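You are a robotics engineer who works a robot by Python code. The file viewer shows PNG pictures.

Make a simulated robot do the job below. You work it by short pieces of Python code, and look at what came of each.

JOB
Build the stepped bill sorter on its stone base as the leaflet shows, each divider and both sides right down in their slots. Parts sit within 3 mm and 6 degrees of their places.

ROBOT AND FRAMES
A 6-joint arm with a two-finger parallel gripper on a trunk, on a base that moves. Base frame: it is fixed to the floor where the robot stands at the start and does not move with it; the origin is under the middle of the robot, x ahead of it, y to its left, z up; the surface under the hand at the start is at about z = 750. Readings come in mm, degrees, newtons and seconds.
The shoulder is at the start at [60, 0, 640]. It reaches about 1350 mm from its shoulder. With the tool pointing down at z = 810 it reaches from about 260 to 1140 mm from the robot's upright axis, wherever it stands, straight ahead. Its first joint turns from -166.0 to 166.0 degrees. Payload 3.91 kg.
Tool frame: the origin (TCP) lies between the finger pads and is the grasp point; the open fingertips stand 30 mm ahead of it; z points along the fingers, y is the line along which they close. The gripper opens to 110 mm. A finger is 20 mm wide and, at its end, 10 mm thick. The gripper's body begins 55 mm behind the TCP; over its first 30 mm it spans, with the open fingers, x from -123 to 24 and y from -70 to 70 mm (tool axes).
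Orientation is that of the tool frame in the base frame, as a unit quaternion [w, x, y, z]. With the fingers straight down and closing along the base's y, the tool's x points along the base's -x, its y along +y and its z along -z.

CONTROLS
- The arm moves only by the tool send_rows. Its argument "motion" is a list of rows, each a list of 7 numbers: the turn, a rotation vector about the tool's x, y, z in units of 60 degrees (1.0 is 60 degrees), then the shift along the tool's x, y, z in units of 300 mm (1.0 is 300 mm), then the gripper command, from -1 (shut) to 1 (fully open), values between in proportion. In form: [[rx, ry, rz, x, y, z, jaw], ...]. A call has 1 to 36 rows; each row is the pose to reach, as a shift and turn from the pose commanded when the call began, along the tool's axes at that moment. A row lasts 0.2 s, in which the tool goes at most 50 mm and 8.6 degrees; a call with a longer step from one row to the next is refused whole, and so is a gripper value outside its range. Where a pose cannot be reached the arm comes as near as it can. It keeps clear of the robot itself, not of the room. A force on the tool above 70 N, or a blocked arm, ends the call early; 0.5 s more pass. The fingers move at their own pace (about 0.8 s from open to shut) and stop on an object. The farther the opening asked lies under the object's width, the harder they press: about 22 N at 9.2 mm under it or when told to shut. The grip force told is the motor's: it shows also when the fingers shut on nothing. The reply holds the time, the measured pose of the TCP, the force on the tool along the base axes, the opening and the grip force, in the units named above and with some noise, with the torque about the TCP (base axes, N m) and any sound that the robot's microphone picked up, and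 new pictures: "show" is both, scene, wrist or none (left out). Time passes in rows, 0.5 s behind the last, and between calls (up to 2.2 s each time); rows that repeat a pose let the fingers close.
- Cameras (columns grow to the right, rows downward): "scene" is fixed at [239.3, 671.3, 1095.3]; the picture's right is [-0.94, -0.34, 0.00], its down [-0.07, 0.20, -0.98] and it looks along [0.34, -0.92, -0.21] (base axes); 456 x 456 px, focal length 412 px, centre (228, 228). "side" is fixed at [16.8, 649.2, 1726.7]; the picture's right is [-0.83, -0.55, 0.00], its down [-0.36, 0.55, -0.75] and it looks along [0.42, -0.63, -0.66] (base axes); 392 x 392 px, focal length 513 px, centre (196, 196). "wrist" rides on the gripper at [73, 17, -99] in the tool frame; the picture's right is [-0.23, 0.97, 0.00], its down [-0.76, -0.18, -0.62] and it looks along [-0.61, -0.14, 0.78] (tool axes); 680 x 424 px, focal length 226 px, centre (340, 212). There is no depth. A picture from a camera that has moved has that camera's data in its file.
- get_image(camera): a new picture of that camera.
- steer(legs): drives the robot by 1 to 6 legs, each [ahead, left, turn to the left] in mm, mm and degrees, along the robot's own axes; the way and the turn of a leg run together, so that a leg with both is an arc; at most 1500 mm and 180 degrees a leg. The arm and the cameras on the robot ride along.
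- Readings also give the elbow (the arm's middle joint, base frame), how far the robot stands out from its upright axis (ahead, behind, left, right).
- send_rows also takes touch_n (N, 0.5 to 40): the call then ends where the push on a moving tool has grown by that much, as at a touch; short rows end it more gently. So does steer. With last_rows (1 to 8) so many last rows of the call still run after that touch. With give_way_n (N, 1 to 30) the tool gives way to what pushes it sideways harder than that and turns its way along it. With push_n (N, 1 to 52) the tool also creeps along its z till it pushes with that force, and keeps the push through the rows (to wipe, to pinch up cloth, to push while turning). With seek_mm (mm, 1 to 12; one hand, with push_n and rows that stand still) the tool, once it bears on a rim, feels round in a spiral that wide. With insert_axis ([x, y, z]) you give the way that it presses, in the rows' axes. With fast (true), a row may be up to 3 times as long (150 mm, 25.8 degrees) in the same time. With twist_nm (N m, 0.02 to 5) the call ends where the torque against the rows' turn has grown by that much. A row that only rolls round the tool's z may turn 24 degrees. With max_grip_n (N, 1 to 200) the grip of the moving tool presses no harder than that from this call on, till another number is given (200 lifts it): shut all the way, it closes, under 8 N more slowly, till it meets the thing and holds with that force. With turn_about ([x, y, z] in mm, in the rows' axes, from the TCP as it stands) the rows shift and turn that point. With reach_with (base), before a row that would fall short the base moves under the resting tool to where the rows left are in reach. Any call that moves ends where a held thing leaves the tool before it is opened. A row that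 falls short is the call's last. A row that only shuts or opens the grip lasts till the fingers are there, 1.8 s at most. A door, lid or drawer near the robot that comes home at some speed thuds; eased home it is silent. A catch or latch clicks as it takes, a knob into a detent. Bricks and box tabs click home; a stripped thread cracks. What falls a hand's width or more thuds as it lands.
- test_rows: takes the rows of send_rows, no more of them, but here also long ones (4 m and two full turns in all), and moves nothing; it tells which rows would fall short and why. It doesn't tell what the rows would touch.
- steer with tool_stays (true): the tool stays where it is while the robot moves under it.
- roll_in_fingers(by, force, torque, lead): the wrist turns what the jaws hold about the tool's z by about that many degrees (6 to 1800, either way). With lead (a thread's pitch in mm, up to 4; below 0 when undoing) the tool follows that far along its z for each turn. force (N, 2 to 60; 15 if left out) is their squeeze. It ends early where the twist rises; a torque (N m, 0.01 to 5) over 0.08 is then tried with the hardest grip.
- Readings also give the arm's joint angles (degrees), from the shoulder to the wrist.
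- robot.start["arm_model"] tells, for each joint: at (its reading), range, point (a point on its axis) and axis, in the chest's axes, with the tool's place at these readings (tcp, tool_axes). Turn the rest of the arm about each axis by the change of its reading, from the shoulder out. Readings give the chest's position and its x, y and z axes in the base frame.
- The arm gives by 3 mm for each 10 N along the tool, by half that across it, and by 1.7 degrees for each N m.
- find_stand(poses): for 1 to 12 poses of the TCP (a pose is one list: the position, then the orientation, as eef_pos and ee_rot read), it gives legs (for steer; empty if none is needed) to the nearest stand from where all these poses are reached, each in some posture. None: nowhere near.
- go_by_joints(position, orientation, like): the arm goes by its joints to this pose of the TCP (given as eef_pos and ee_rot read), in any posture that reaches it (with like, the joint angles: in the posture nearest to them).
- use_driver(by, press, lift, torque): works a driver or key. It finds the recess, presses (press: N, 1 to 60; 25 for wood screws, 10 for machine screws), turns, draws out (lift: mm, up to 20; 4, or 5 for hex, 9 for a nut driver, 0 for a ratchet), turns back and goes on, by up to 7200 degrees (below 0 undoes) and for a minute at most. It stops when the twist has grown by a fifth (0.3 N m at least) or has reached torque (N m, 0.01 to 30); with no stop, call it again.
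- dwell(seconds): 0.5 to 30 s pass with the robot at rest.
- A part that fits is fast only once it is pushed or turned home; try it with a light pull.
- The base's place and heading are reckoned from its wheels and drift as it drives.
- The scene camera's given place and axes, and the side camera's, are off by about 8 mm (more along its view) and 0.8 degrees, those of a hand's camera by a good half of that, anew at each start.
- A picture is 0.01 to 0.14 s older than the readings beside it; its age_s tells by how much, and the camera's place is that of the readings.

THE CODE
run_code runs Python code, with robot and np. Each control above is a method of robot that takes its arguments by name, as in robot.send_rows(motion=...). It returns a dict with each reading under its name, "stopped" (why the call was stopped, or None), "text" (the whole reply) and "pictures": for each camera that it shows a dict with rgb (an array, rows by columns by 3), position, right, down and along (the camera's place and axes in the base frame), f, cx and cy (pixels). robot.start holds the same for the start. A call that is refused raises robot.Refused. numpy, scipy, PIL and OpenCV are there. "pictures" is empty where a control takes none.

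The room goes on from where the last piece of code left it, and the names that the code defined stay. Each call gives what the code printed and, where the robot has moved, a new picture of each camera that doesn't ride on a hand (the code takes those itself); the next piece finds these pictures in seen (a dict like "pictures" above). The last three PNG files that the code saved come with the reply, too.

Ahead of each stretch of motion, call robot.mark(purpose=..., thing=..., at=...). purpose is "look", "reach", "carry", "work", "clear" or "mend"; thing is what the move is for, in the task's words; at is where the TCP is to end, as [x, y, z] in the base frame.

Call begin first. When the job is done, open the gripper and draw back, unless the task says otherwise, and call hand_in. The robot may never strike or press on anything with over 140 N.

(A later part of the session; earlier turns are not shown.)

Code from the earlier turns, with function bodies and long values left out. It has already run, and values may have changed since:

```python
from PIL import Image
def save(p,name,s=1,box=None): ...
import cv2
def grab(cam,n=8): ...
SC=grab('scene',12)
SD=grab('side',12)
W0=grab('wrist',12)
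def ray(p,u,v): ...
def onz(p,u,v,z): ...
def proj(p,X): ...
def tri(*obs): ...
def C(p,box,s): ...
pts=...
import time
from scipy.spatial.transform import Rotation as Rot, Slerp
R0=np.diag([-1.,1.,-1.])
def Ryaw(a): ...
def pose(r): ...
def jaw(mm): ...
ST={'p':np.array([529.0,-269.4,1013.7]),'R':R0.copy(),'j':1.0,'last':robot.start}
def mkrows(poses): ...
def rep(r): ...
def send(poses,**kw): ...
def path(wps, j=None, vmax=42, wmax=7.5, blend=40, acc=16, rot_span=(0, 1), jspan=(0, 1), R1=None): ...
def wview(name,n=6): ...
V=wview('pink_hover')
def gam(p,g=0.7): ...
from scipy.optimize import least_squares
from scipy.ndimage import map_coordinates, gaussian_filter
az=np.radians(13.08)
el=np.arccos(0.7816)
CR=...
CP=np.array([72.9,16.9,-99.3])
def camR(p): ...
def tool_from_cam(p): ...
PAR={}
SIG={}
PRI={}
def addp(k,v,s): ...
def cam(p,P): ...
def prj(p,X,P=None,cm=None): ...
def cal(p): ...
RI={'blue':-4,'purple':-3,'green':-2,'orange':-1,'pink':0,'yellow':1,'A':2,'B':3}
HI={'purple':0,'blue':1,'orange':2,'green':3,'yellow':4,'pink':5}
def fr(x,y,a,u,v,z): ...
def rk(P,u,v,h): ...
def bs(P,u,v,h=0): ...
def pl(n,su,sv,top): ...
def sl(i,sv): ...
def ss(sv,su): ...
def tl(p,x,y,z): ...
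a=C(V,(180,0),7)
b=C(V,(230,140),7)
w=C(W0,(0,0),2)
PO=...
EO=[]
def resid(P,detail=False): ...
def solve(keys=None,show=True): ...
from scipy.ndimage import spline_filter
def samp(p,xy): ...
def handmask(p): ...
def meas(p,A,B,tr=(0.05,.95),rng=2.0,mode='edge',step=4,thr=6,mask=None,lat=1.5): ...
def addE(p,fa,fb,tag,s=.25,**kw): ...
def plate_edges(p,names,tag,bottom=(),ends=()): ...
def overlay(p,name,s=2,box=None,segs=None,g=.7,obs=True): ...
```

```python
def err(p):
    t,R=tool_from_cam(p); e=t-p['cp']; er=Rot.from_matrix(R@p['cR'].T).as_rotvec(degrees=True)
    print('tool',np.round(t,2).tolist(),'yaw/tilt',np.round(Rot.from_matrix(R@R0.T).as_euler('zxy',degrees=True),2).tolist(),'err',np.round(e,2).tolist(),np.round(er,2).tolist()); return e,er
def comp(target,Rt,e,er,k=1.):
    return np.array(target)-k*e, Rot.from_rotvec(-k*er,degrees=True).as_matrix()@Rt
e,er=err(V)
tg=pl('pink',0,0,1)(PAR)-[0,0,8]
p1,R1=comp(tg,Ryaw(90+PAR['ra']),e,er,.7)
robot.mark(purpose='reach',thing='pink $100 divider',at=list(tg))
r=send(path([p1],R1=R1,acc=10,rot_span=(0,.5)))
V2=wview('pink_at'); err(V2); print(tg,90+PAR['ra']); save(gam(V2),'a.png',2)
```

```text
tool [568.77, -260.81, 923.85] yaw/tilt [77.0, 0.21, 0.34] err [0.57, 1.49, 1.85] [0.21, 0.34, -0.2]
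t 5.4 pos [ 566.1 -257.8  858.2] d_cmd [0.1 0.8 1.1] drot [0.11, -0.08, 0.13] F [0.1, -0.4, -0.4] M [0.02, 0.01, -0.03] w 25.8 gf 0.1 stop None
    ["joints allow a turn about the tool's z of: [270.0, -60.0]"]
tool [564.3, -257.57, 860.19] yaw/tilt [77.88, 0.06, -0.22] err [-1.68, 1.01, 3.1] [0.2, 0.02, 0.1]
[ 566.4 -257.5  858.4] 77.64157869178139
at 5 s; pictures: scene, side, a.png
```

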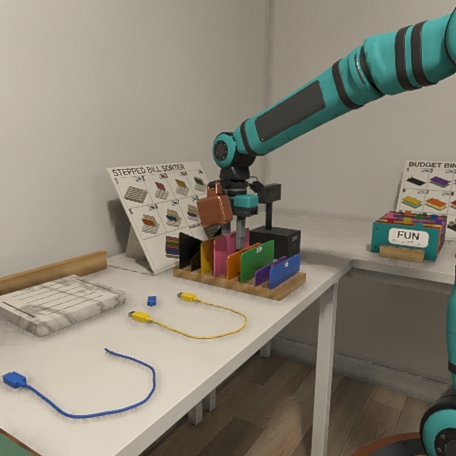

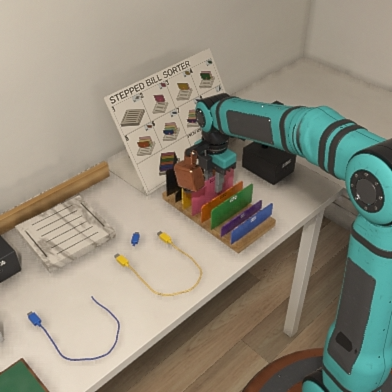

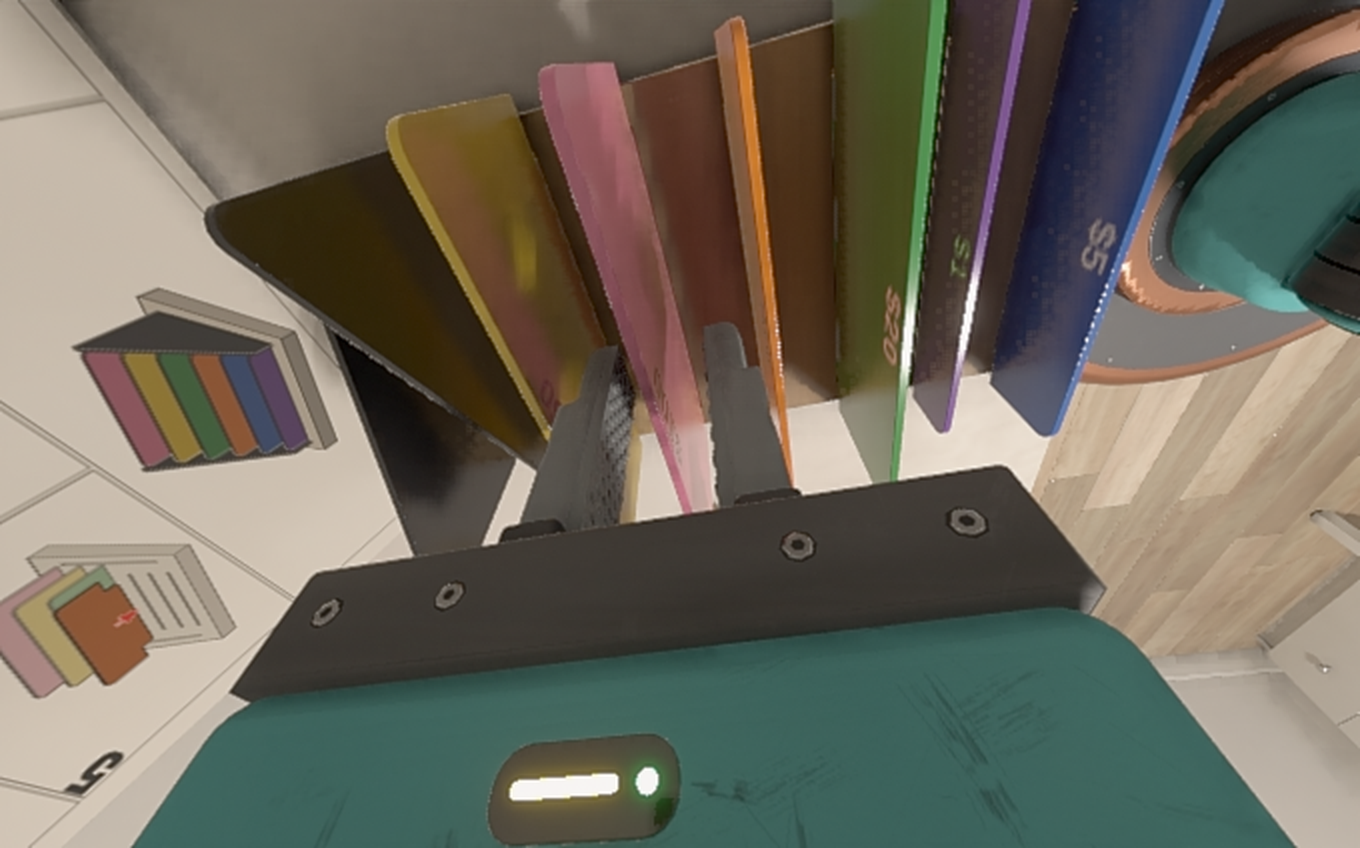

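```python
for _ in range(4):
    g=robot.get_image(camera='wrist'); print(g['taken'],g['pictures']['wrist']['position'],g['pictures']['wrist']['along']*1000)
print(g['text']); print(V2['position'])
def cam(p,P):
    c=p.get('kind','w')
    if 'Rn' not in p: p['Rn']=camR(p)
    R=p['Rn']; o=p['position']; n=p.get('free')
    if n:
        dR=cv2.Rodrigues(np.radians([P[n+'rx'],P[n+'ry'],P[n+'rz']]))[0]; t=o-R@CR.T@CP
        o=t+dR@(o-t)+np.array([P[n+'tx'],P[n+'ty'],P[n+'tz']]); R=dR@R
    o=o+R@np.array([P[c+'tx'],P[c+'ty'],P[c+'tz']])
    R=R@cv2.Rodrigues(np.radians([P[c+'rx'],P[c+'ry'],P[c+'rz']]))[0]
    return o,R,p['f']*(1+P[c+'f']),P[c+'k']
def toolP(p,P=None):
    P=P or PAR
    if 'tfc' not in p: p['tfc']=tool_from_cam(p)
    t,R=p['tfc']; n=p.get('free')
    if n: return t+np.array([P[n+'tx'],P[n+'ty'],P[n+'tz']]),cv2.Rodrigues(np.radians([P[n+'rx'],P[n+'ry'],P[n+'rz']]))[0]@R
    return t,R
def free(p,n,st=1.5,sr=.3):
    p['free']=n; ks=[]
    for a in 'xyz': addp(n+'t'+a,0,st); ks.append(n+'t'+a)
    for a in 'xyz': addp(n+'r'+a,0,sr); ks.append(n+'r'+a)
    return ks
ks=free(V2,'v2_',3,1)
def drop(tag): EO[:]=[e for e in EO if e[5]!=tag]
for it in range(3):
    drop('r2'); plate_edges(V2,['blue','purple','green','orange','pink','yellow'],'r2',bottom=['green','orange','pink','yellow'],ends=['blue','green','pink','yellow']); solve(ks)
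overlay(V2,'a.png',3,(150,0,620,270))
```

```text
[ 532.1 -325.4  959.3] [ 268.5  565.2 -780. ]
 [ 532.1 -325.4  959.3] [ 268.5  565.2 -780. ]
 [ 532.1 -325.4  959.3] [ 268.5  565.2 -780. ]
 [ 532.1 -325.4  959.3] [ 268.5  565.2 -780. ]
taken
[ 532.1 -325.4  959.3]
rms 0.5 v2_tx=0.963±0.06  v2_ty=-0.014±0.08  v2_tz=0.327±0.10  v2_rx=0.372±0.10  v2_ry=-0.070±0.06  v2_rz=0.024±0.03
rms 0.44 v2_tx=1.005±0.05  v2_ty=0.261±0.06  v2_tz=0.301±0.10  v2_rx=0.133±0.08  v2_ry=-0.066±0.05  v2_rz=0.054±0.02
rms 0.43 v2_tx=1.003±0.05  v2_ty=0.286±0.06  v2_tz=0.278±0.10  v2_rx=0.092±0.08  v2_ry=-0.067±0.05  v2_rz=0.054±0.02
at 5 s; pictures: a.png
```

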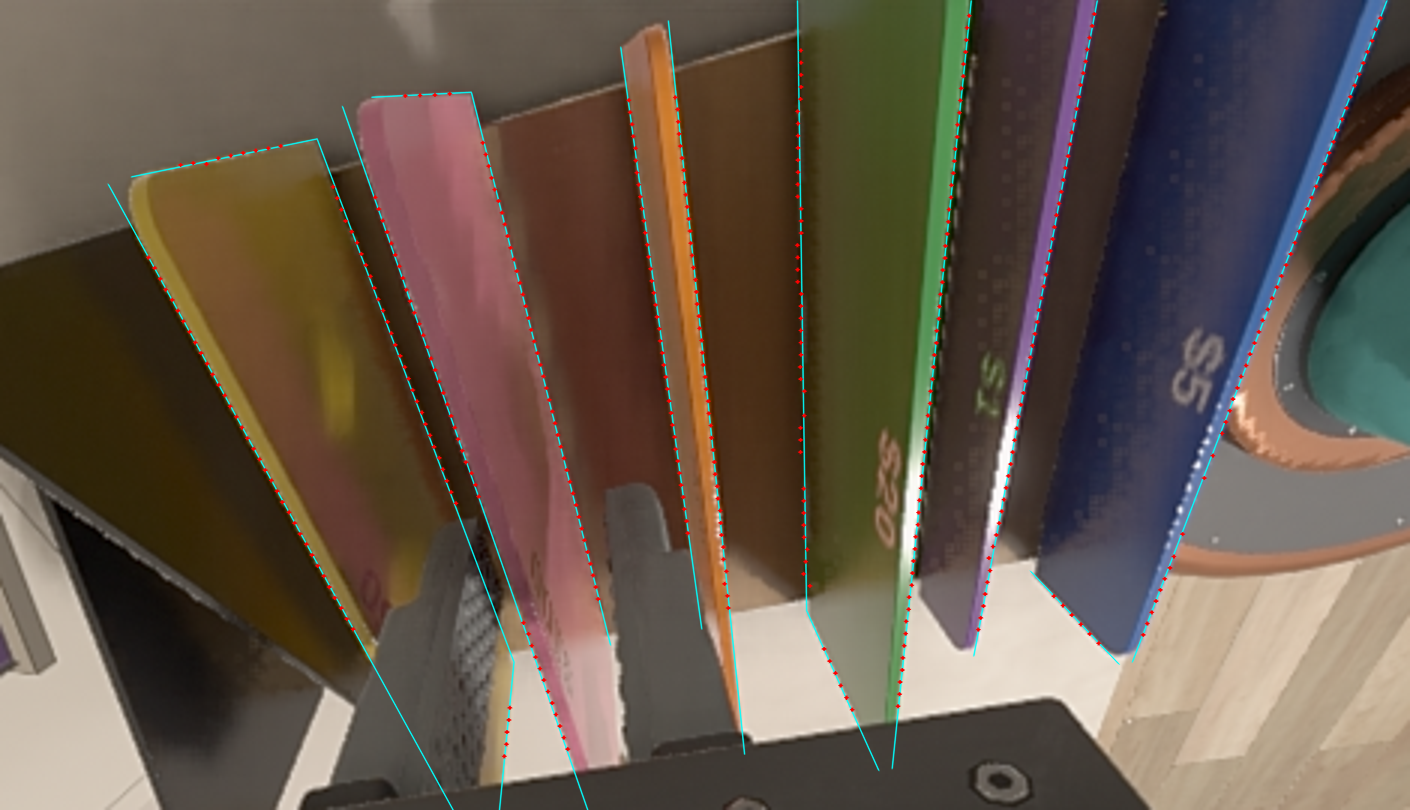

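```python
def uv(a): a=np.radians(a); return np.array([np.cos(a),np.sin(a),0]),np.array([-np.sin(a),np.cos(a),0])
U,Vv=uv(PAR['ra'])
t,R=toolP(V2); print(R.T@(pl('pink',0,0,1)(PAR)-t), Rot.from_matrix(R@R0.T).as_euler('zxy',degrees=True).round(2).tolist())
p1=ST['p']+U*1.0; R1=Rot.from_euler('z',-.2,degrees=True).as_matrix()@ST['R']
r=send([(p1,R1,jaw(14)),(p1,R1,-1)])
V3=wview('pink_grip'); err(V3); save(gam(V3),'a.png',3,(150,0,620,270))
```

```text
[-0.  -1.1 -5.9] [77.93, 0.15, -0.28]
t 5.9 pos [ 566.6 -257.8  857.9] d_cmd [-0.4  1.   0.8] drot [0.2, -0.01, -0.08] F [0.0, 0.1, 0.3] M [0.0, -0.02, 0.07] w 2.7 gf 21.7 stop None
    ["joints allow a turn about the tool's z of: [270.0, -60.0]"]
tool [565.37, -257.13, 858.0] yaw/tilt [77.47, 0.1, -0.15] err [-1.59, 1.66, 0.91] [0.25, 0.09, -0.11]
at 6 s; pictures: scene, side, a.png
```

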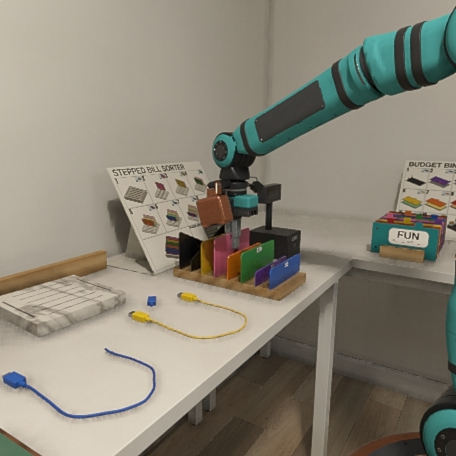

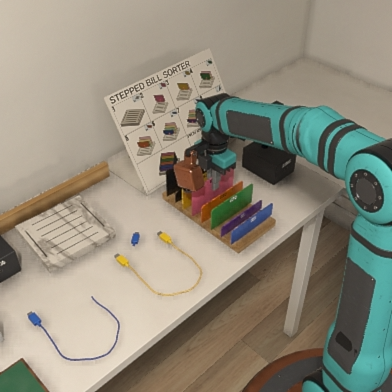

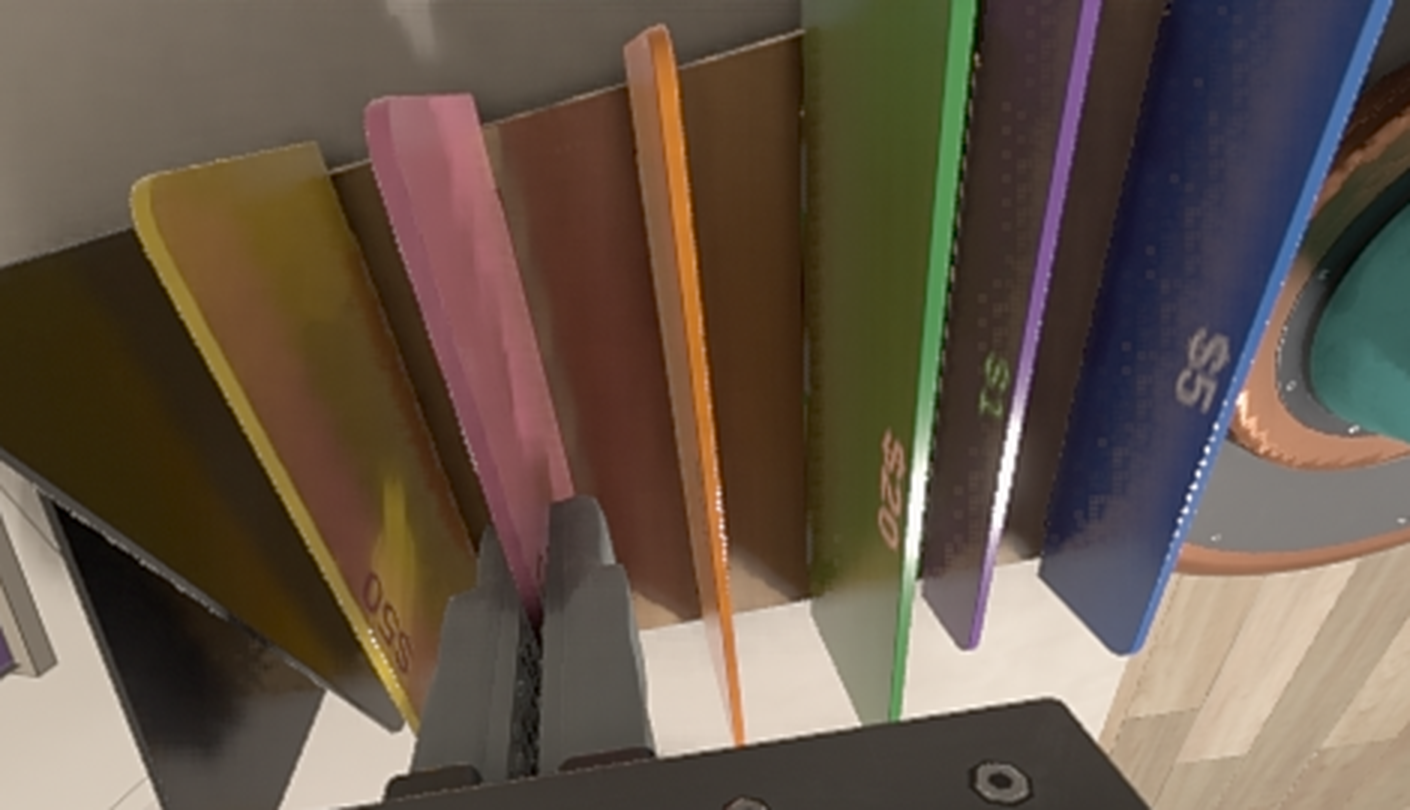

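```python
p0=ST['p'].copy()
tg=bs(PAR,2.5*PAR['bp'],0); tg[2]=912
robot.mark(purpose='carry',thing='pink $100 divider',at=[tg[0],tg[1],861])
p1,R1=comp(tg,Ryaw(90+PAR['ba']),np.array([-.5,1.1,1.2]),np.array([.2,0.05,0]))
ps=path([p0+[0,0,135],p1+[0,0,50],p1],R1=R1,blend=[28,45],rot_span=(.25,.85),acc=12)
print(len(ps),np.array([p[0] for p in ps]))
r=send(ps)
V4=wview('pink_h1'); err(V4); save(gam(V4),'a.png',2)
```

```text
18 [[ 567.  -258.8  862.9]
 [ 567.  -258.8  880.3]
 [ 567.  -258.8  909.2]
 [ 567.  -258.8  948.7]
 [ 574.4 -252.4  986.7]
 [ 605.3 -226.   988.5]
 [ 636.6 -199.3  985.5]
 [ 667.9 -172.6  982.6]
 [ 699.2 -145.8  979.6]
 [ 730.5 -119.1  976.7]
 [ 761.8  -92.4  973.7]
 [ 793.   -65.6  970.8]
 [ 824.3  -38.9  967.8]
 [ 855.6  -12.2  964.9]
 [ 884.6   12.6  956.6]
 [ 897.3   23.4  933.8]
 [ 899.    24.9  916.6]
 [ 899.    24.9  910.8]]
t 10.8 pos [899.9  25.4 911.1] d_cmd [0.9 0.5 0.3] drot [0.02, -0.09, -0.25] F [-0.4, 0.6, 0.1] M [0.0, 0.02, 0.02] w 2.4 gf 22.4 stop None
    ["joints allow a turn about the tool's z of: [240.0, -100.0]"]
tool [900.24, 25.76, 910.49] yaw/tilt [73.6, -0.23, -0.08] err [1.27, 0.88, -0.31] [-0.03, -0.03, -0.31]
at 11 s; pictures: scene, side, a.png
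```

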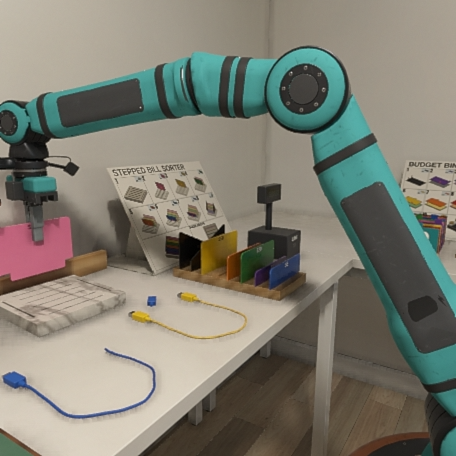

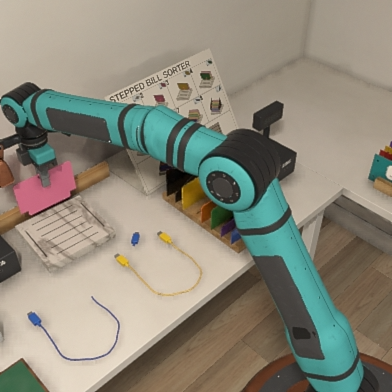

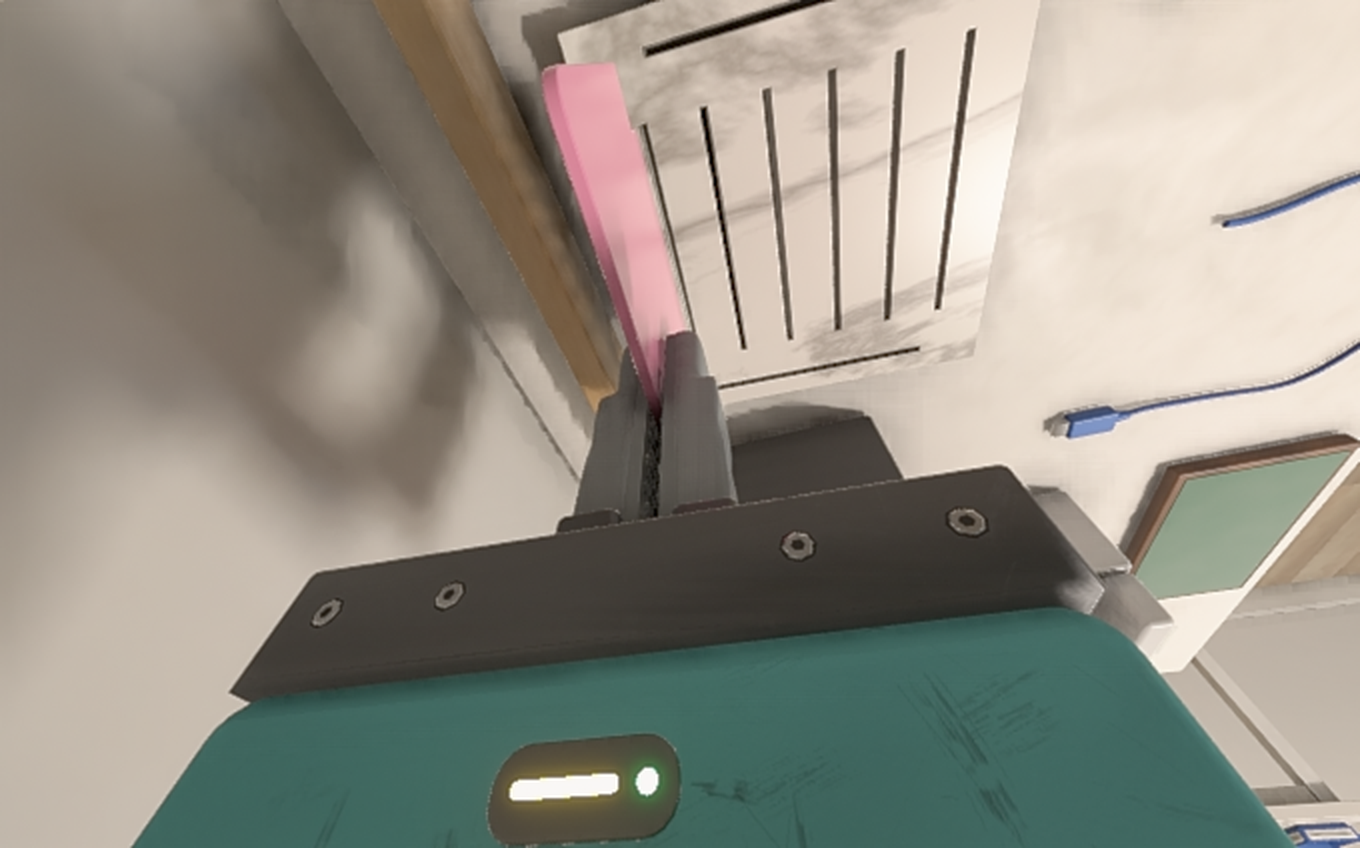

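```python
SC4=grab('scene',6); SD4=grab('side',6); SC4['kind']='sc'; SD4['kind']='sd'
save(V4,'a.png',8,(260,15,400,185))
save(SC4,'b.png',9,(0,205,135,345))
segs=[(sl(i,1)(PAR),sl(i,-1)(PAR)) for i in range(1,7)]+[(ss(s,1)(PAR),ss(s,-1)(PAR)) for s in(1,-1)]
overlay(V4,'c.png',5,(260,0,530,210),segs=segs,g=1)
```

```text
at 11 s; pictures: a.png, b.png, c.png
```

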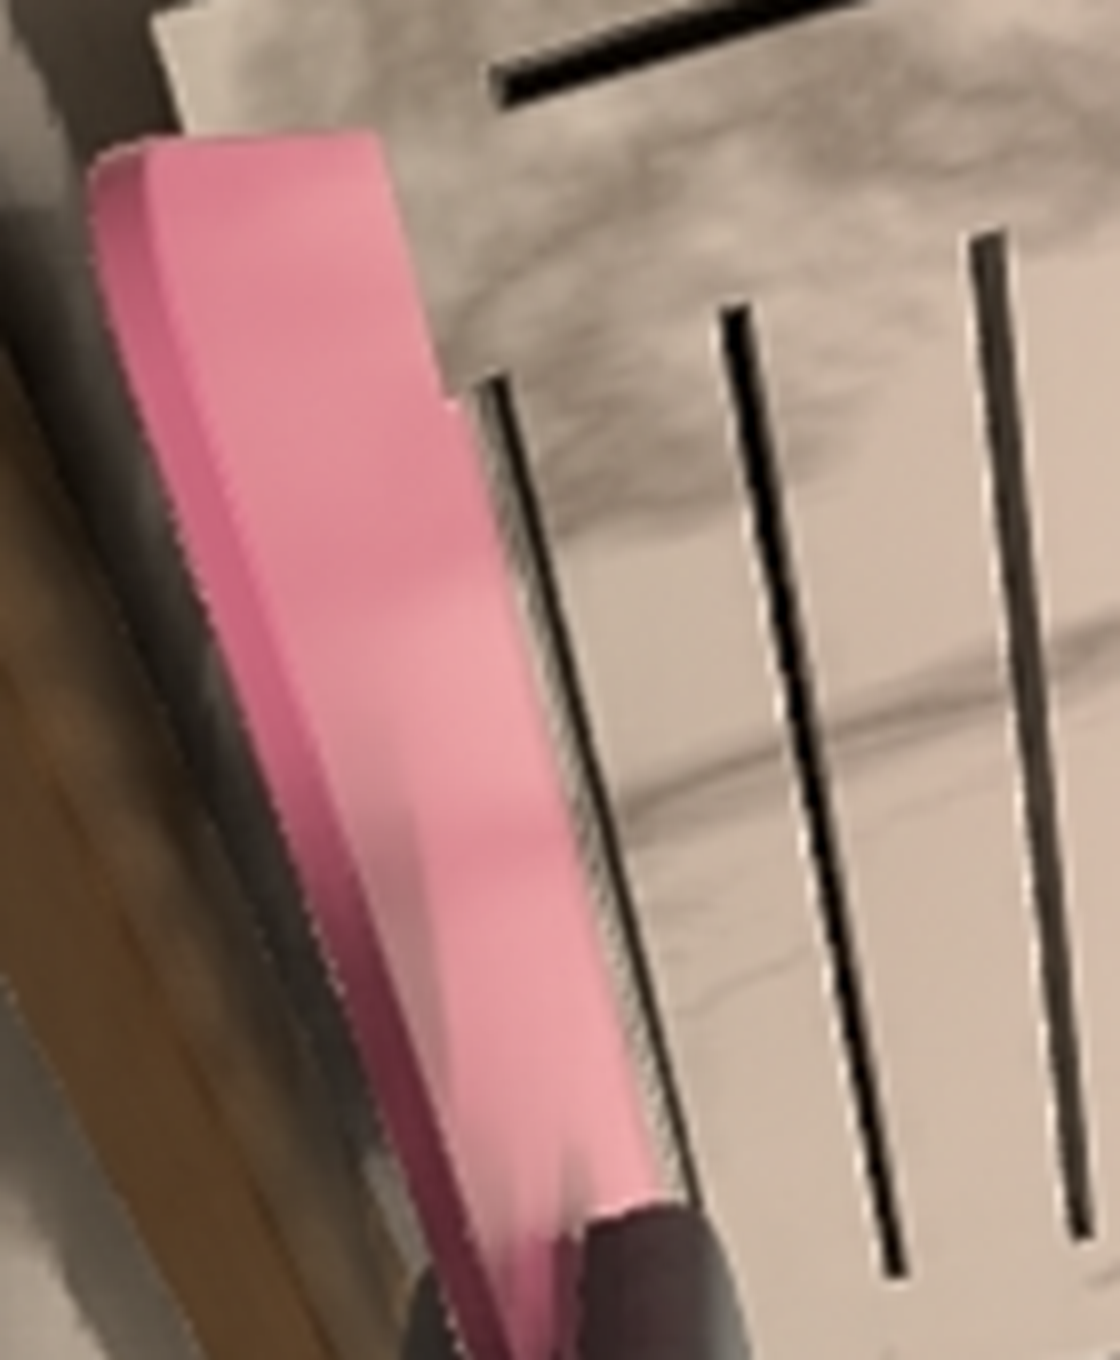

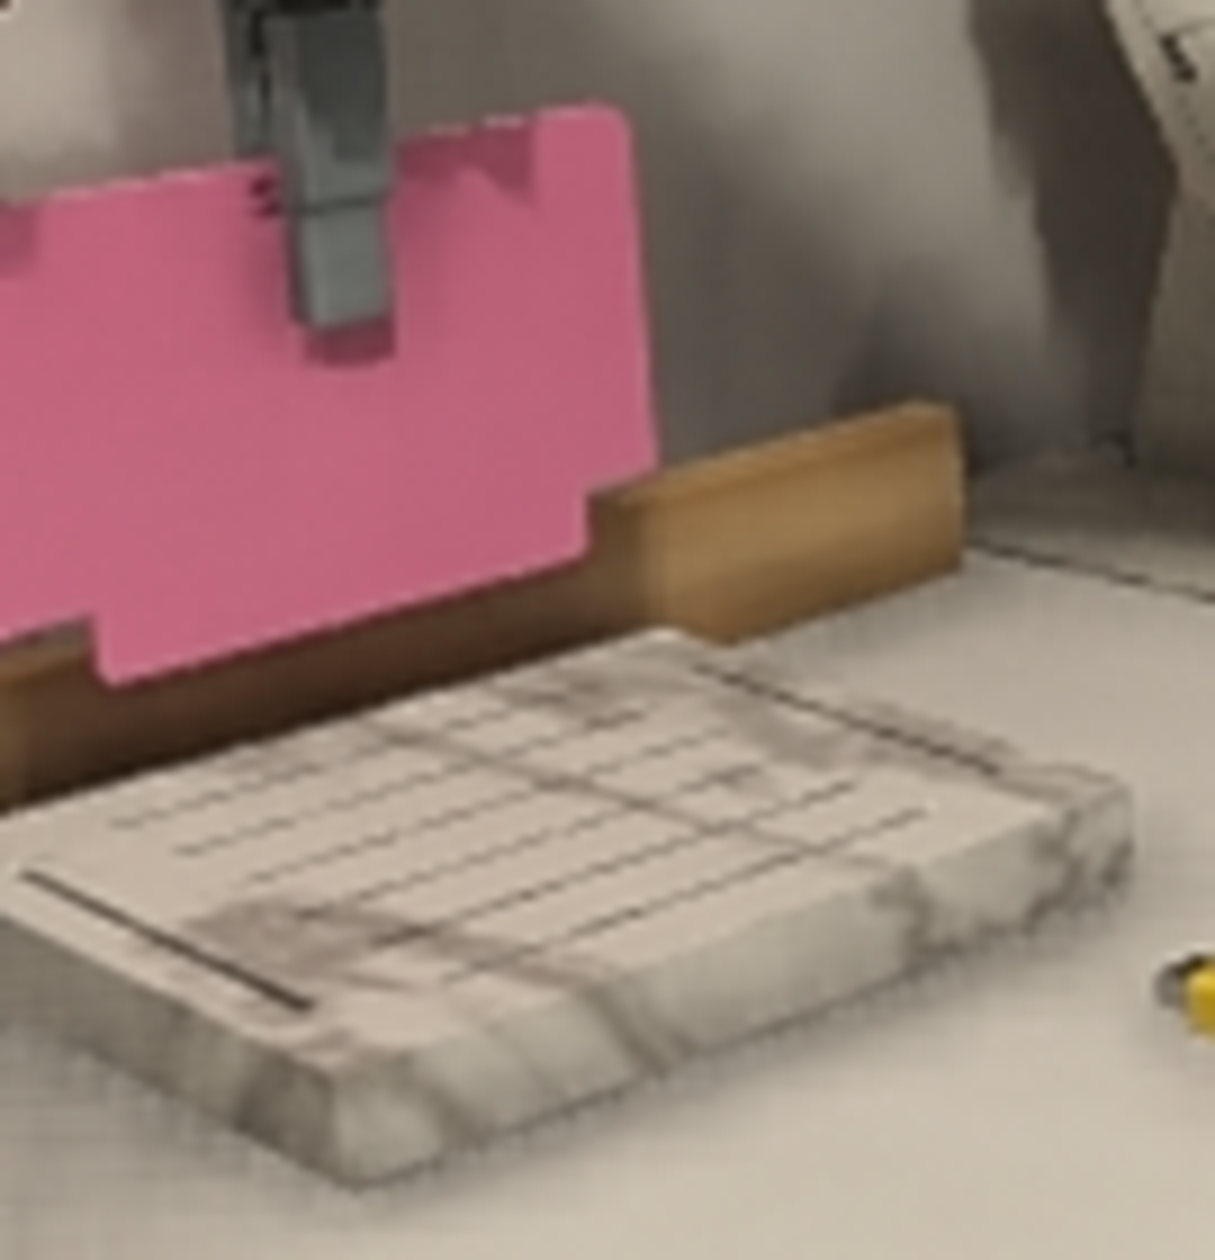

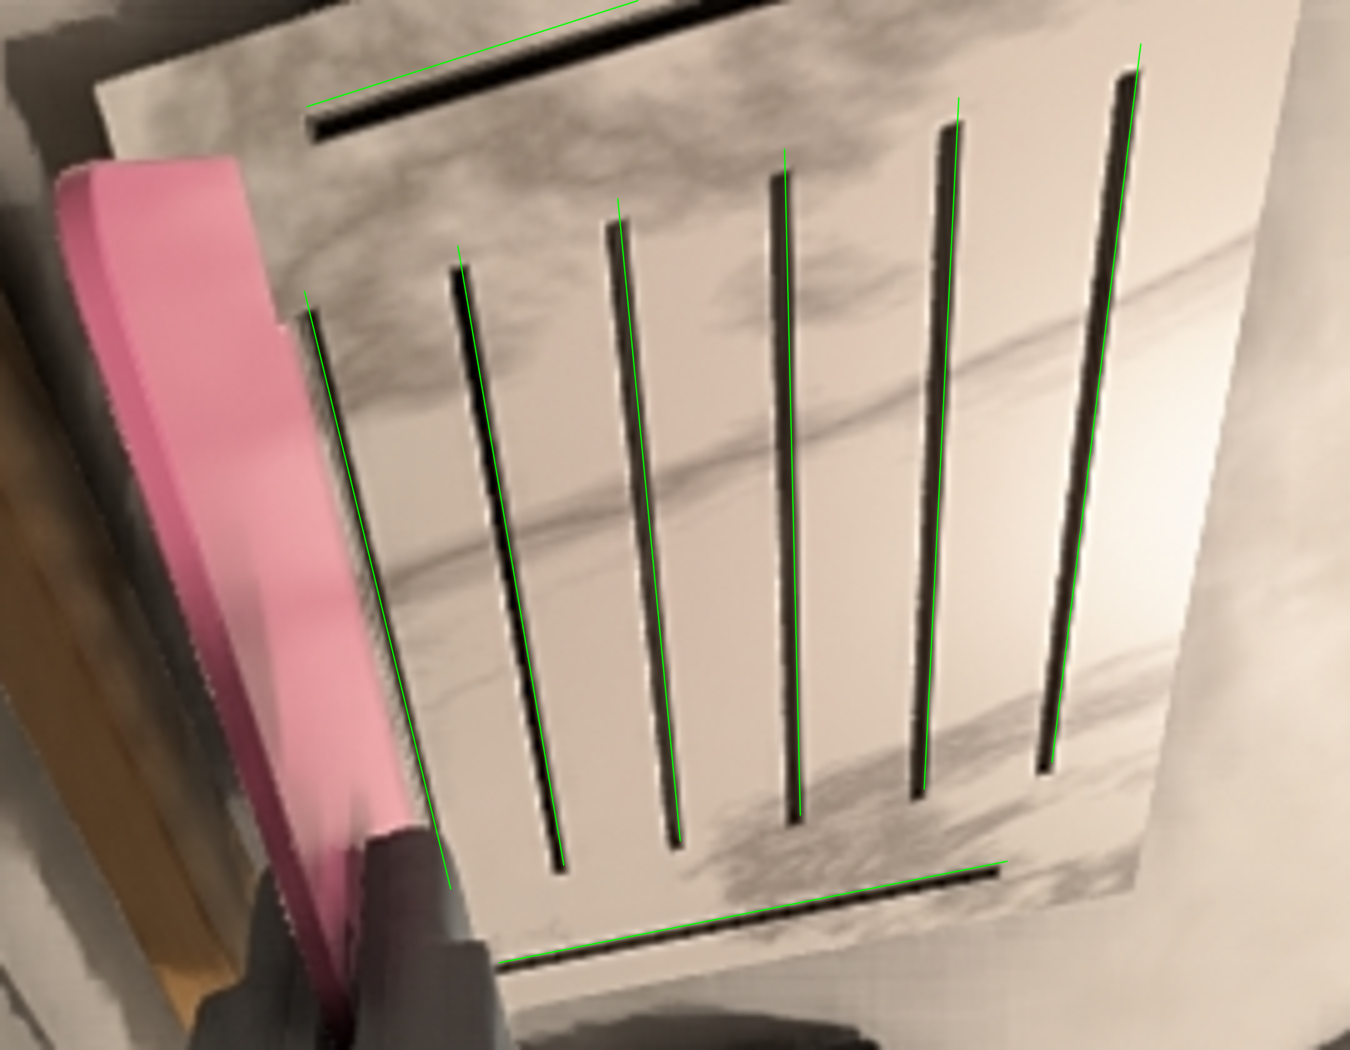

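```python
def freeP(p,n,st=.55,sr=.1):
    ks=free(p,n,st,sr); t,R=tool_from_cam(p)
    d=np.r_[(p['tp']-t)/2,Rot.from_matrix(p['tR']@R.T).as_rotvec(degrees=True)/2]
    for k,x in zip(ks,d): PAR[k]=PRI[k]=float(x)
    p['keys']=ks; return ks
for p,n in ((W0,'v0_'),(V,'v1_'),(V2,'v2_'),(V3,'v3_'),(V4,'v4_')): freeP(p,n)
def tl(p,x,y,z):
    def f(P):
        t,R=toolP(p,P); return t+R@np.array([x,y,z])
    return f
PO[-7:]=[(b(555,232),tl(V,10,-12.9,30),2),(b(615,395),tl(V,-10,-12.9,30),2),(b(853,160),tl(V,10,12.9,30),2),
 (w(497,373),tl(W0,10,-55,30),2),(w(525,415),tl(W0,-10,-55,30),2),(w(840,298),tl(W0,10,55,30),2),(w(841,355),tl(W0,-10,55,30),2)]
addp('tl',119.5,3); addp('td',15,4)
M0=np.array([[0,-1,0],[-1,0,0],[0,0,-1.]])
def held_init(n,zsh):
    ks=[]
    for k,v,s in (('x',0,1.5),('y',0,.15),('z',zsh,1.5),('rx',0,.12),('ry',0,.5),('rz',0,.12)): addp(n+'_h'+k,v,s); ks.append(n+'_h'+k)
    return ks
def heldT(p,n,P=None):
    P=P or PAR; t,R=toolP(p,P)
    return t+R@np.array([P[n+'_hx'],P[n+'_hy'],P[n+'_hz']]), R@cv2.Rodrigues(np.radians([P[n+'_hrx'],P[n+'_hry'],P[n+'_hrz']]))[0]@M0
def Hh(P,n): return P['h0']+HI[n]*P['dh']
def hp(p,n,su,sv,lev):
    def f(P):
        o,R=heldT(p,n,P)
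        v,h={'top':(P['pw']/2,Hh(P,n)),'sh':(P['pw']/2,0),'in':(P['tl']/2,0),'tab':(P['tl']/2,-P['td'])}[lev]
        return o+R@np.array([su*P['pt']/2,sv*v,h])
    return f
def held_edges(p,n,tag,tab=True,rng=2):
    addE(p,hp(p,n,1,-1,'top'),hp(p,n,1,1,'top'),tag,tr=(.05,.36),rng=rng)
    addE(p,hp(p,n,-1,-1,'sh'),hp(p,n,-1,-1,'in'),tag,tr=(.1,.9),s=.15,rng=rng)
    addE(p,hp(p,n,-1,-1,'sh'),hp(p,n,-1,-1,'top'),tag,tr=(.2,.8),s=.15,step=3,rng=rng)
    if tab: addE(p,hp(p,n,-1,-1,'tab'),hp(p,n,-1,1,'tab'),tag,tr=(.04,.9),s=.15,rng=min(rng,1.2))
def held_ext(q,p,n,tag,rng=2):
    H=lambda *a:hp(p,n,*a)
    for fa,fb,tr in [(H(1,-1,'top'),H(1,1,'top'),(.07,.35)),(H(1,-1,'top'),H(1,1,'top'),(.68,.93)),(H(-1,-1,'sh'),H(-1,-1,'top'),(.1,.85)),(H(1,1,'sh'),H(1,1,'top'),(.1,.85)),
        (H(-1,-1,'sh'),H(-1,-1,'in'),(.3,.7)),(H(-1,1,'sh'),H(-1,1,'in'),(.3,.7)),(H(-1,-1,'tab'),H(-1,1,'tab'),(.07,.93)),(H(-1,-1,'tab'),H(-1,-1,'in'),(.35,.65)),(H(1,1,'tab'),H(1,1,'in'),(.35,.65))]:
        addE(q,fa,fb,tag,tr=tr,rng=rng,s=.3)
def sle(i,su,sv): return lambda P: bs(P,(i-3.5)*P['bp']+su*P['sw']/2,sv*P['bl']/2)
addp('so',0,2)
def sse(side,su,sv): return lambda P: bs(P,P['so']+su*P['sl']/2,side*P['sy']+sv*P['sw']/2)
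def slot_edges(p,idx,sides,tag,rng=1.5):
    for i in idx:
        addE(p,sle(i,0,-1),sle(i,0,1),tag,mode='dark',rng=rng+2,thr=25,s=.12)
        for sv in(1,-1): addE(p,sle(i,-1,sv),sle(i,1,sv),tag,tr=(.3,.7),rng=rng,thr=20,lat=.5,s=.25)
    for s_ in sides:
        addE(p,sse(s_,-1,0),sse(s_,1,0),tag,mode='dark',rng=rng+2.5,thr=25,s=.25)
        for su in(1,-1): addE(p,sse(s_,su,-1),sse(s_,su,1),tag,tr=(.3,.7),rng=rng,thr=20,lat=.5,s=.25)
c=C(V4,(260,0),5); n0=len(PO)
PO+=[(c(458,266),sl(5,-1),.5),(c(560,874),sl(5,1),.5),(c(1129,72),sl(1,-1),.5),(c(1044,774),sl(1,1),.5)]
held_init('pink',86.5); c=C(SC4,(0,205),9)
PO+=[(c(660,467),hp(V4,'pink',-1,-1,'sh'),.7),(c(590,548),hp(V4,'pink',-1,-1,'tab'),.7),(c(108,688),hp(V4,'pink',-1,1,'tab'),.7)]
PAR['v2_tx']=1;PAR['v2_ty']=.3;PAR['v2_tz']=.3
t0=time.time(); solve(show=False); print(time.time()-t0)
for it in range(2):
    for tg_ in ('r3','h3','h4','b4','x4'): drop(tg_)
    plate_edges(V3,['blue','purple','green','orange','yellow'],'r3',bottom=['green','orange','yellow'],ends=['blue','green','yellow'])
    held_edges(V3,'pink','h3',tab=False); held_edges(V4,'pink','h4'); slot_edges(V4,[1,2,3,4,5],[1,-1],'b4')
    held_ext(SC4,V4,'pink','x4'); held_ext(SD4,V4,'pink','x4')
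    solve(show=it==1)
def rel(p,n,i):
    o,R=heldT(p,n); Rb=Rot.from_euler('z',PAR['ba'],degrees=True).as_matrix(); c=bs(PAR,(i-3.5)*PAR['bp'],0)
    tab=o-R[:,2]*PAR['td']; d=Rb.T@(tab-c); a=Rot.from_matrix(Rb.T@R).as_rotvec(degrees=True)
    print('tab rel slot (u,v,h)',d.round(2).tolist(),'rot',a.round(2).tolist()); return d,a
rel(V4,'pink',6)
overlay(V4,'a.png',5,(260,0,530,210),g=1); overlay(SC4,'b.png',8,(0,205,135,345),g=1); overlay(SD4,'c.png',9,(0,150,125,280),g=1)
```

```text
3.1652395725250244
rms 0.56 wtx=3.680±0.30  wrx=-0.148±0.07  wty=-2.456±0.55  wry=0.072±0.08  wtz=-1.464±0.96  wrz=0.361±0.09  wf=-0.000±0.00  wk=0.000±0.00  sctx=0.850±3.77  scrx=0.092±0.22  scty=5.369±3.75  scry=-0.047±0.22  sctz=0.640±2.43  scrz=-0.341±0.13  scf=0.000±0.00  sck=-0.000±0.00  sdtx=2.454±5.93  sdrx=-0.286±0.23  sdty=-0.665±5.46  sdry=-0.161±0.25  sdtz=-3.594±3.47  sdrz=0.113±0.11  sdf=-0.001±0.00  sdk=0.000±0.00  rx=566.551±0.38  ry=-257.155±0.47  ra=-12.419±0.10  rp=35.996±0.09  rz=770.057±1.02  pw=159.003±0.37  pt=3.256±0.07  h0=35.116±0.33  dh=11.960±0.05  bx=835.120±0.61  by=47.087±0.72  ba=-16.211±0.13  bz=773.812±1.05  bp=27.011±0.07  bl=120.942±0.33  sy=83.412±0.22  sl=119.474±0.46  sw=3.600±1.00  v2_tx=0.969±0.30  v2_ty=0.328±0.34  v2_tz=-1.081±0.34  v2_rx=0.027±0.08  v2_ry=-0.077±0.06  v2_rz=-0.027±0.06  v0_tx=-0.369±0.42  v0_ty=0.064±0.48  v0_tz=0.229±0.39  v0_rx=-0.023±0.08  v0_ry=0.116±0.09  v0_rz=0.043±0.07  v1_tx=-0.055±0.31  v1_ty=-0.247±0.36  v1_tz=-0.622±0.33  v1_rx=0.038±0.09  v1_ry=-0.072±0.07  v1_rz=-0.082±0.06  v3_tx=0.372±0.30  v3_ty=-0.261±0.34  v3_tz=0.453±0.34  v3_rx=-0.010±0.08  v3_ry=-0.124±0.07  v3_rz=0.278±0.07  v4_tx=-0.016±0.53  v4_ty=-0.455±0.56  v4_tz=0.371±0.48  v4_rx=-0.021±0.09  v4_ry=-0.004±0.09  v4_rz=0.046±0.09  tl=119.358±0.77  td=17.221±0.42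  so=-0.514±0.18  pink_hx=-0.775±0.48  pink_hy=0.018±0.14  pink_hz=86.958±1.02  pink_hrx=0.224±0.09  pink_hry=-0.148±0.11  pink_hrz=-0.182±0.13
tab rel slot (u,v,h) [1.41, -2.32, 32.87] rot [-0.07, -0.38, 0.04]
at 11 s; pictures: a.png, b.png, c.png
```

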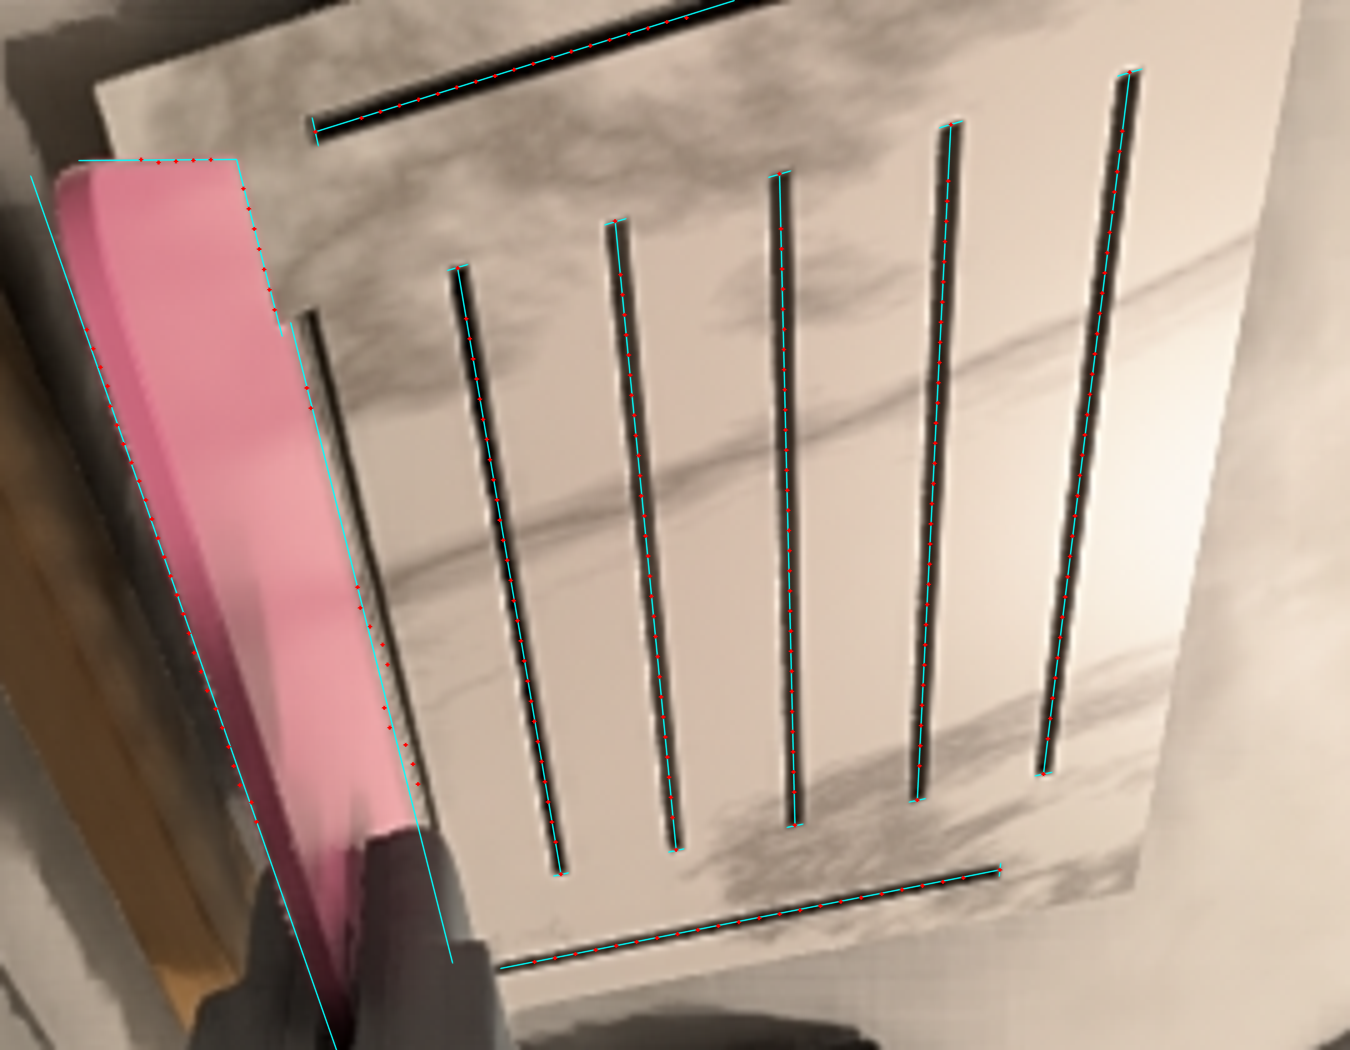

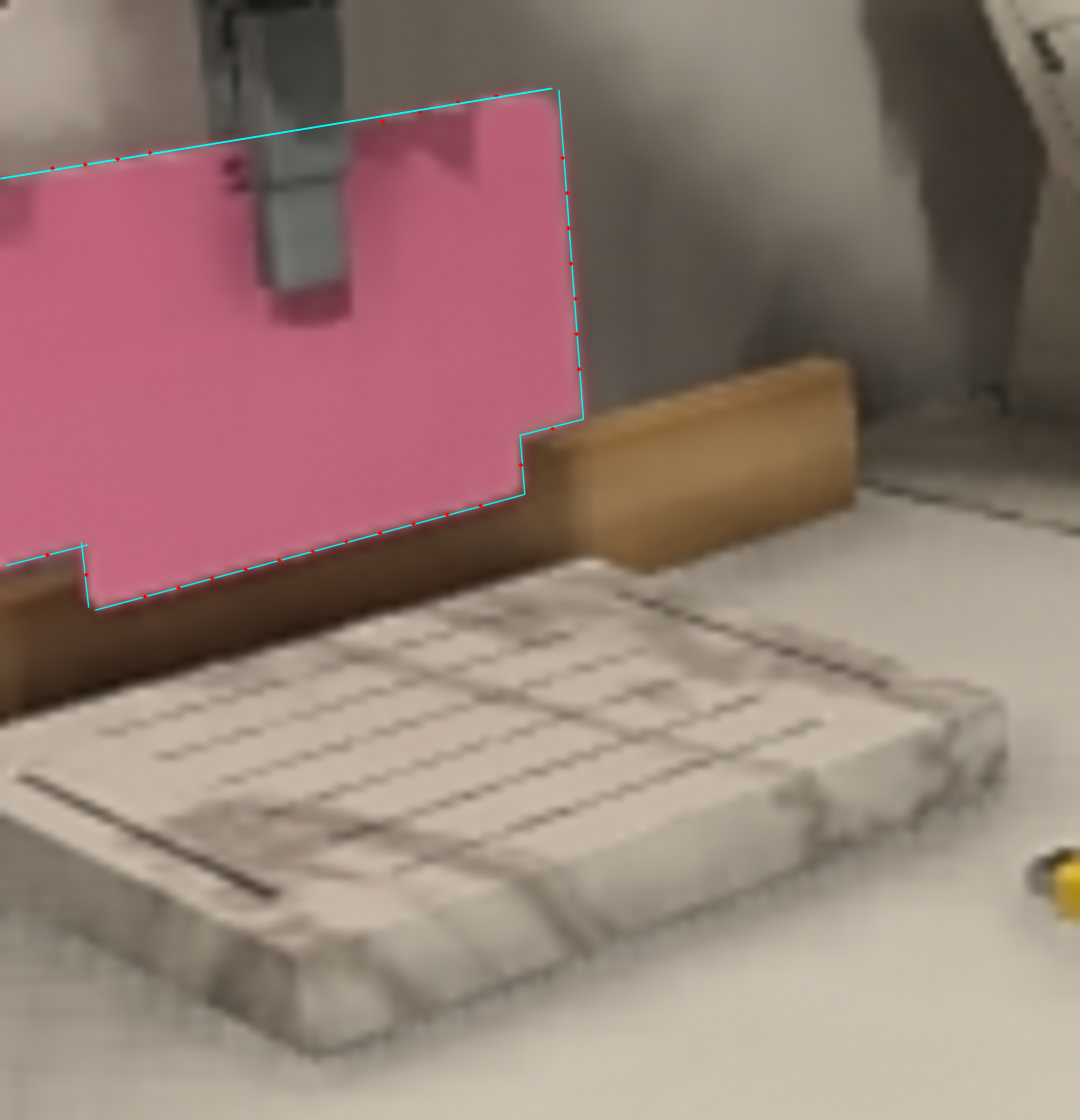

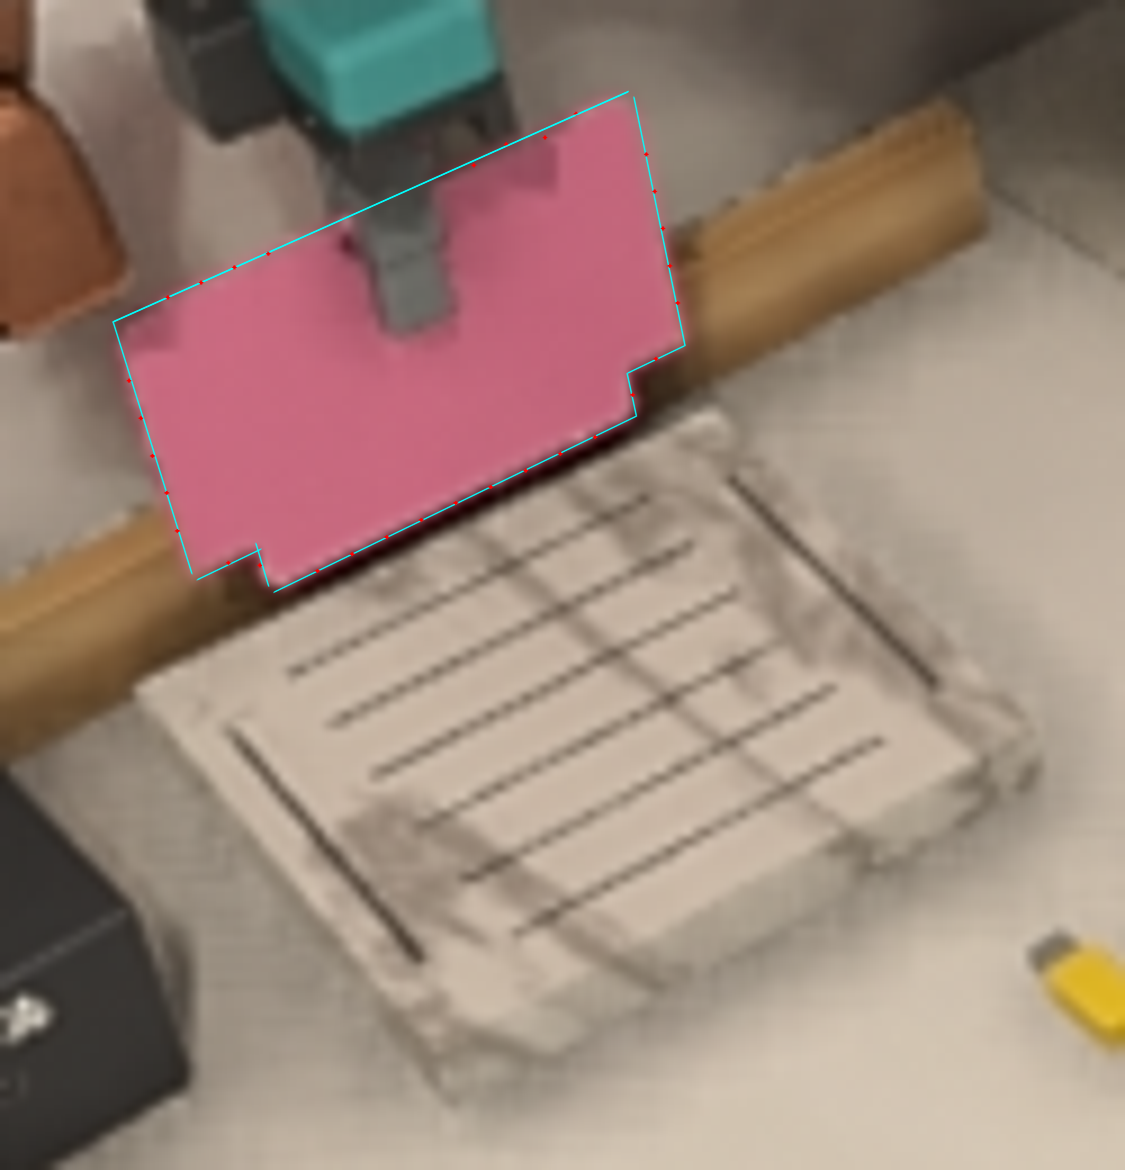

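```python
drop('h4'); held_edges(V4,'pink','h4',tab=False)
c=C(V4,(260,15),8)
EO.append((V4,hp(V4,'pink',-1,-1,'tab'),hp(V4,'pink',-1,1,'tab'),np.array([c(470,420)[1:],c(566,820)[1:],c(655,1190)[1:]]),.35,'h4'))
solve(show=False); d,a=rel(V4,'pink',6)
def corr(p,n,d,a,h,k=1.):
    # commanded pose which puts the tab's middle h above its slot
    Rb=Rot.from_euler('z',PAR['ba'],degrees=True).as_matrix(); t,R=toolP(p); o,Rp=heldT(p,n); tab=o-Rp[:,2]*PAR['td']
    dR=Rot.from_rotvec(-Rb@a*k,degrees=True).as_matrix()
    t1=tab+Rb@np.array([-d[0],-d[1],h-d[2]])+dR@(t-tab)
    return ST['p']+t1-t,dR@ST['R']
p1,R1=corr(V4,'pink',d,a,4)
r=send(path([p1],R1=R1,acc=8))
V5=wview('pink_h2'); err(V5); freeP(V5,'v5_')
def locate(p,idx,sides,tag):
    for it,rg in enumerate((3,1.5,1.5)):
        drop(tag); slot_edges(p,idx,sides,tag,rng=rg); solve(p['keys'],show=False)
locate(V5,[1,2,3,4,5],[1,-1],'b5'); held_edges(V5,'pink','h5',tab=False); solve(show=False); rel(V5,'pink',6)
overlay(V5,'a.png',5,(260,0,560,210),g=1); save(V5,'b.png',8,(260,15,400,185))
```

```text
tab rel slot (u,v,h) [1.97, -2.44, 32.77] rot [-0.11, -0.41, -0.36]
t 11.9 pos [898.6  28.1 882.7] d_cmd [0.2 0.7 0.7] drot [0.16, -0.17, 0.21] F [-0.5, -0.3, -1.2] M [-0.01, -0.02, 0.01] w 2.4 gf 21.9 stop None
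    ["joints allow a turn about the tool's z of: [240.0, -100.0]"]
tool [898.3, 28.24, 883.61] yaw/tilt [74.32, 0.13, 0.21] err [-0.11, 0.88, 1.58] [0.11, -0.09, 0.06]
tab rel slot (u,v,h) [-0.97, 0.03, 4.82] rot [0.11, 0.02, 0.29]
at 12 s; pictures: scene, side, a.png, b.png
```

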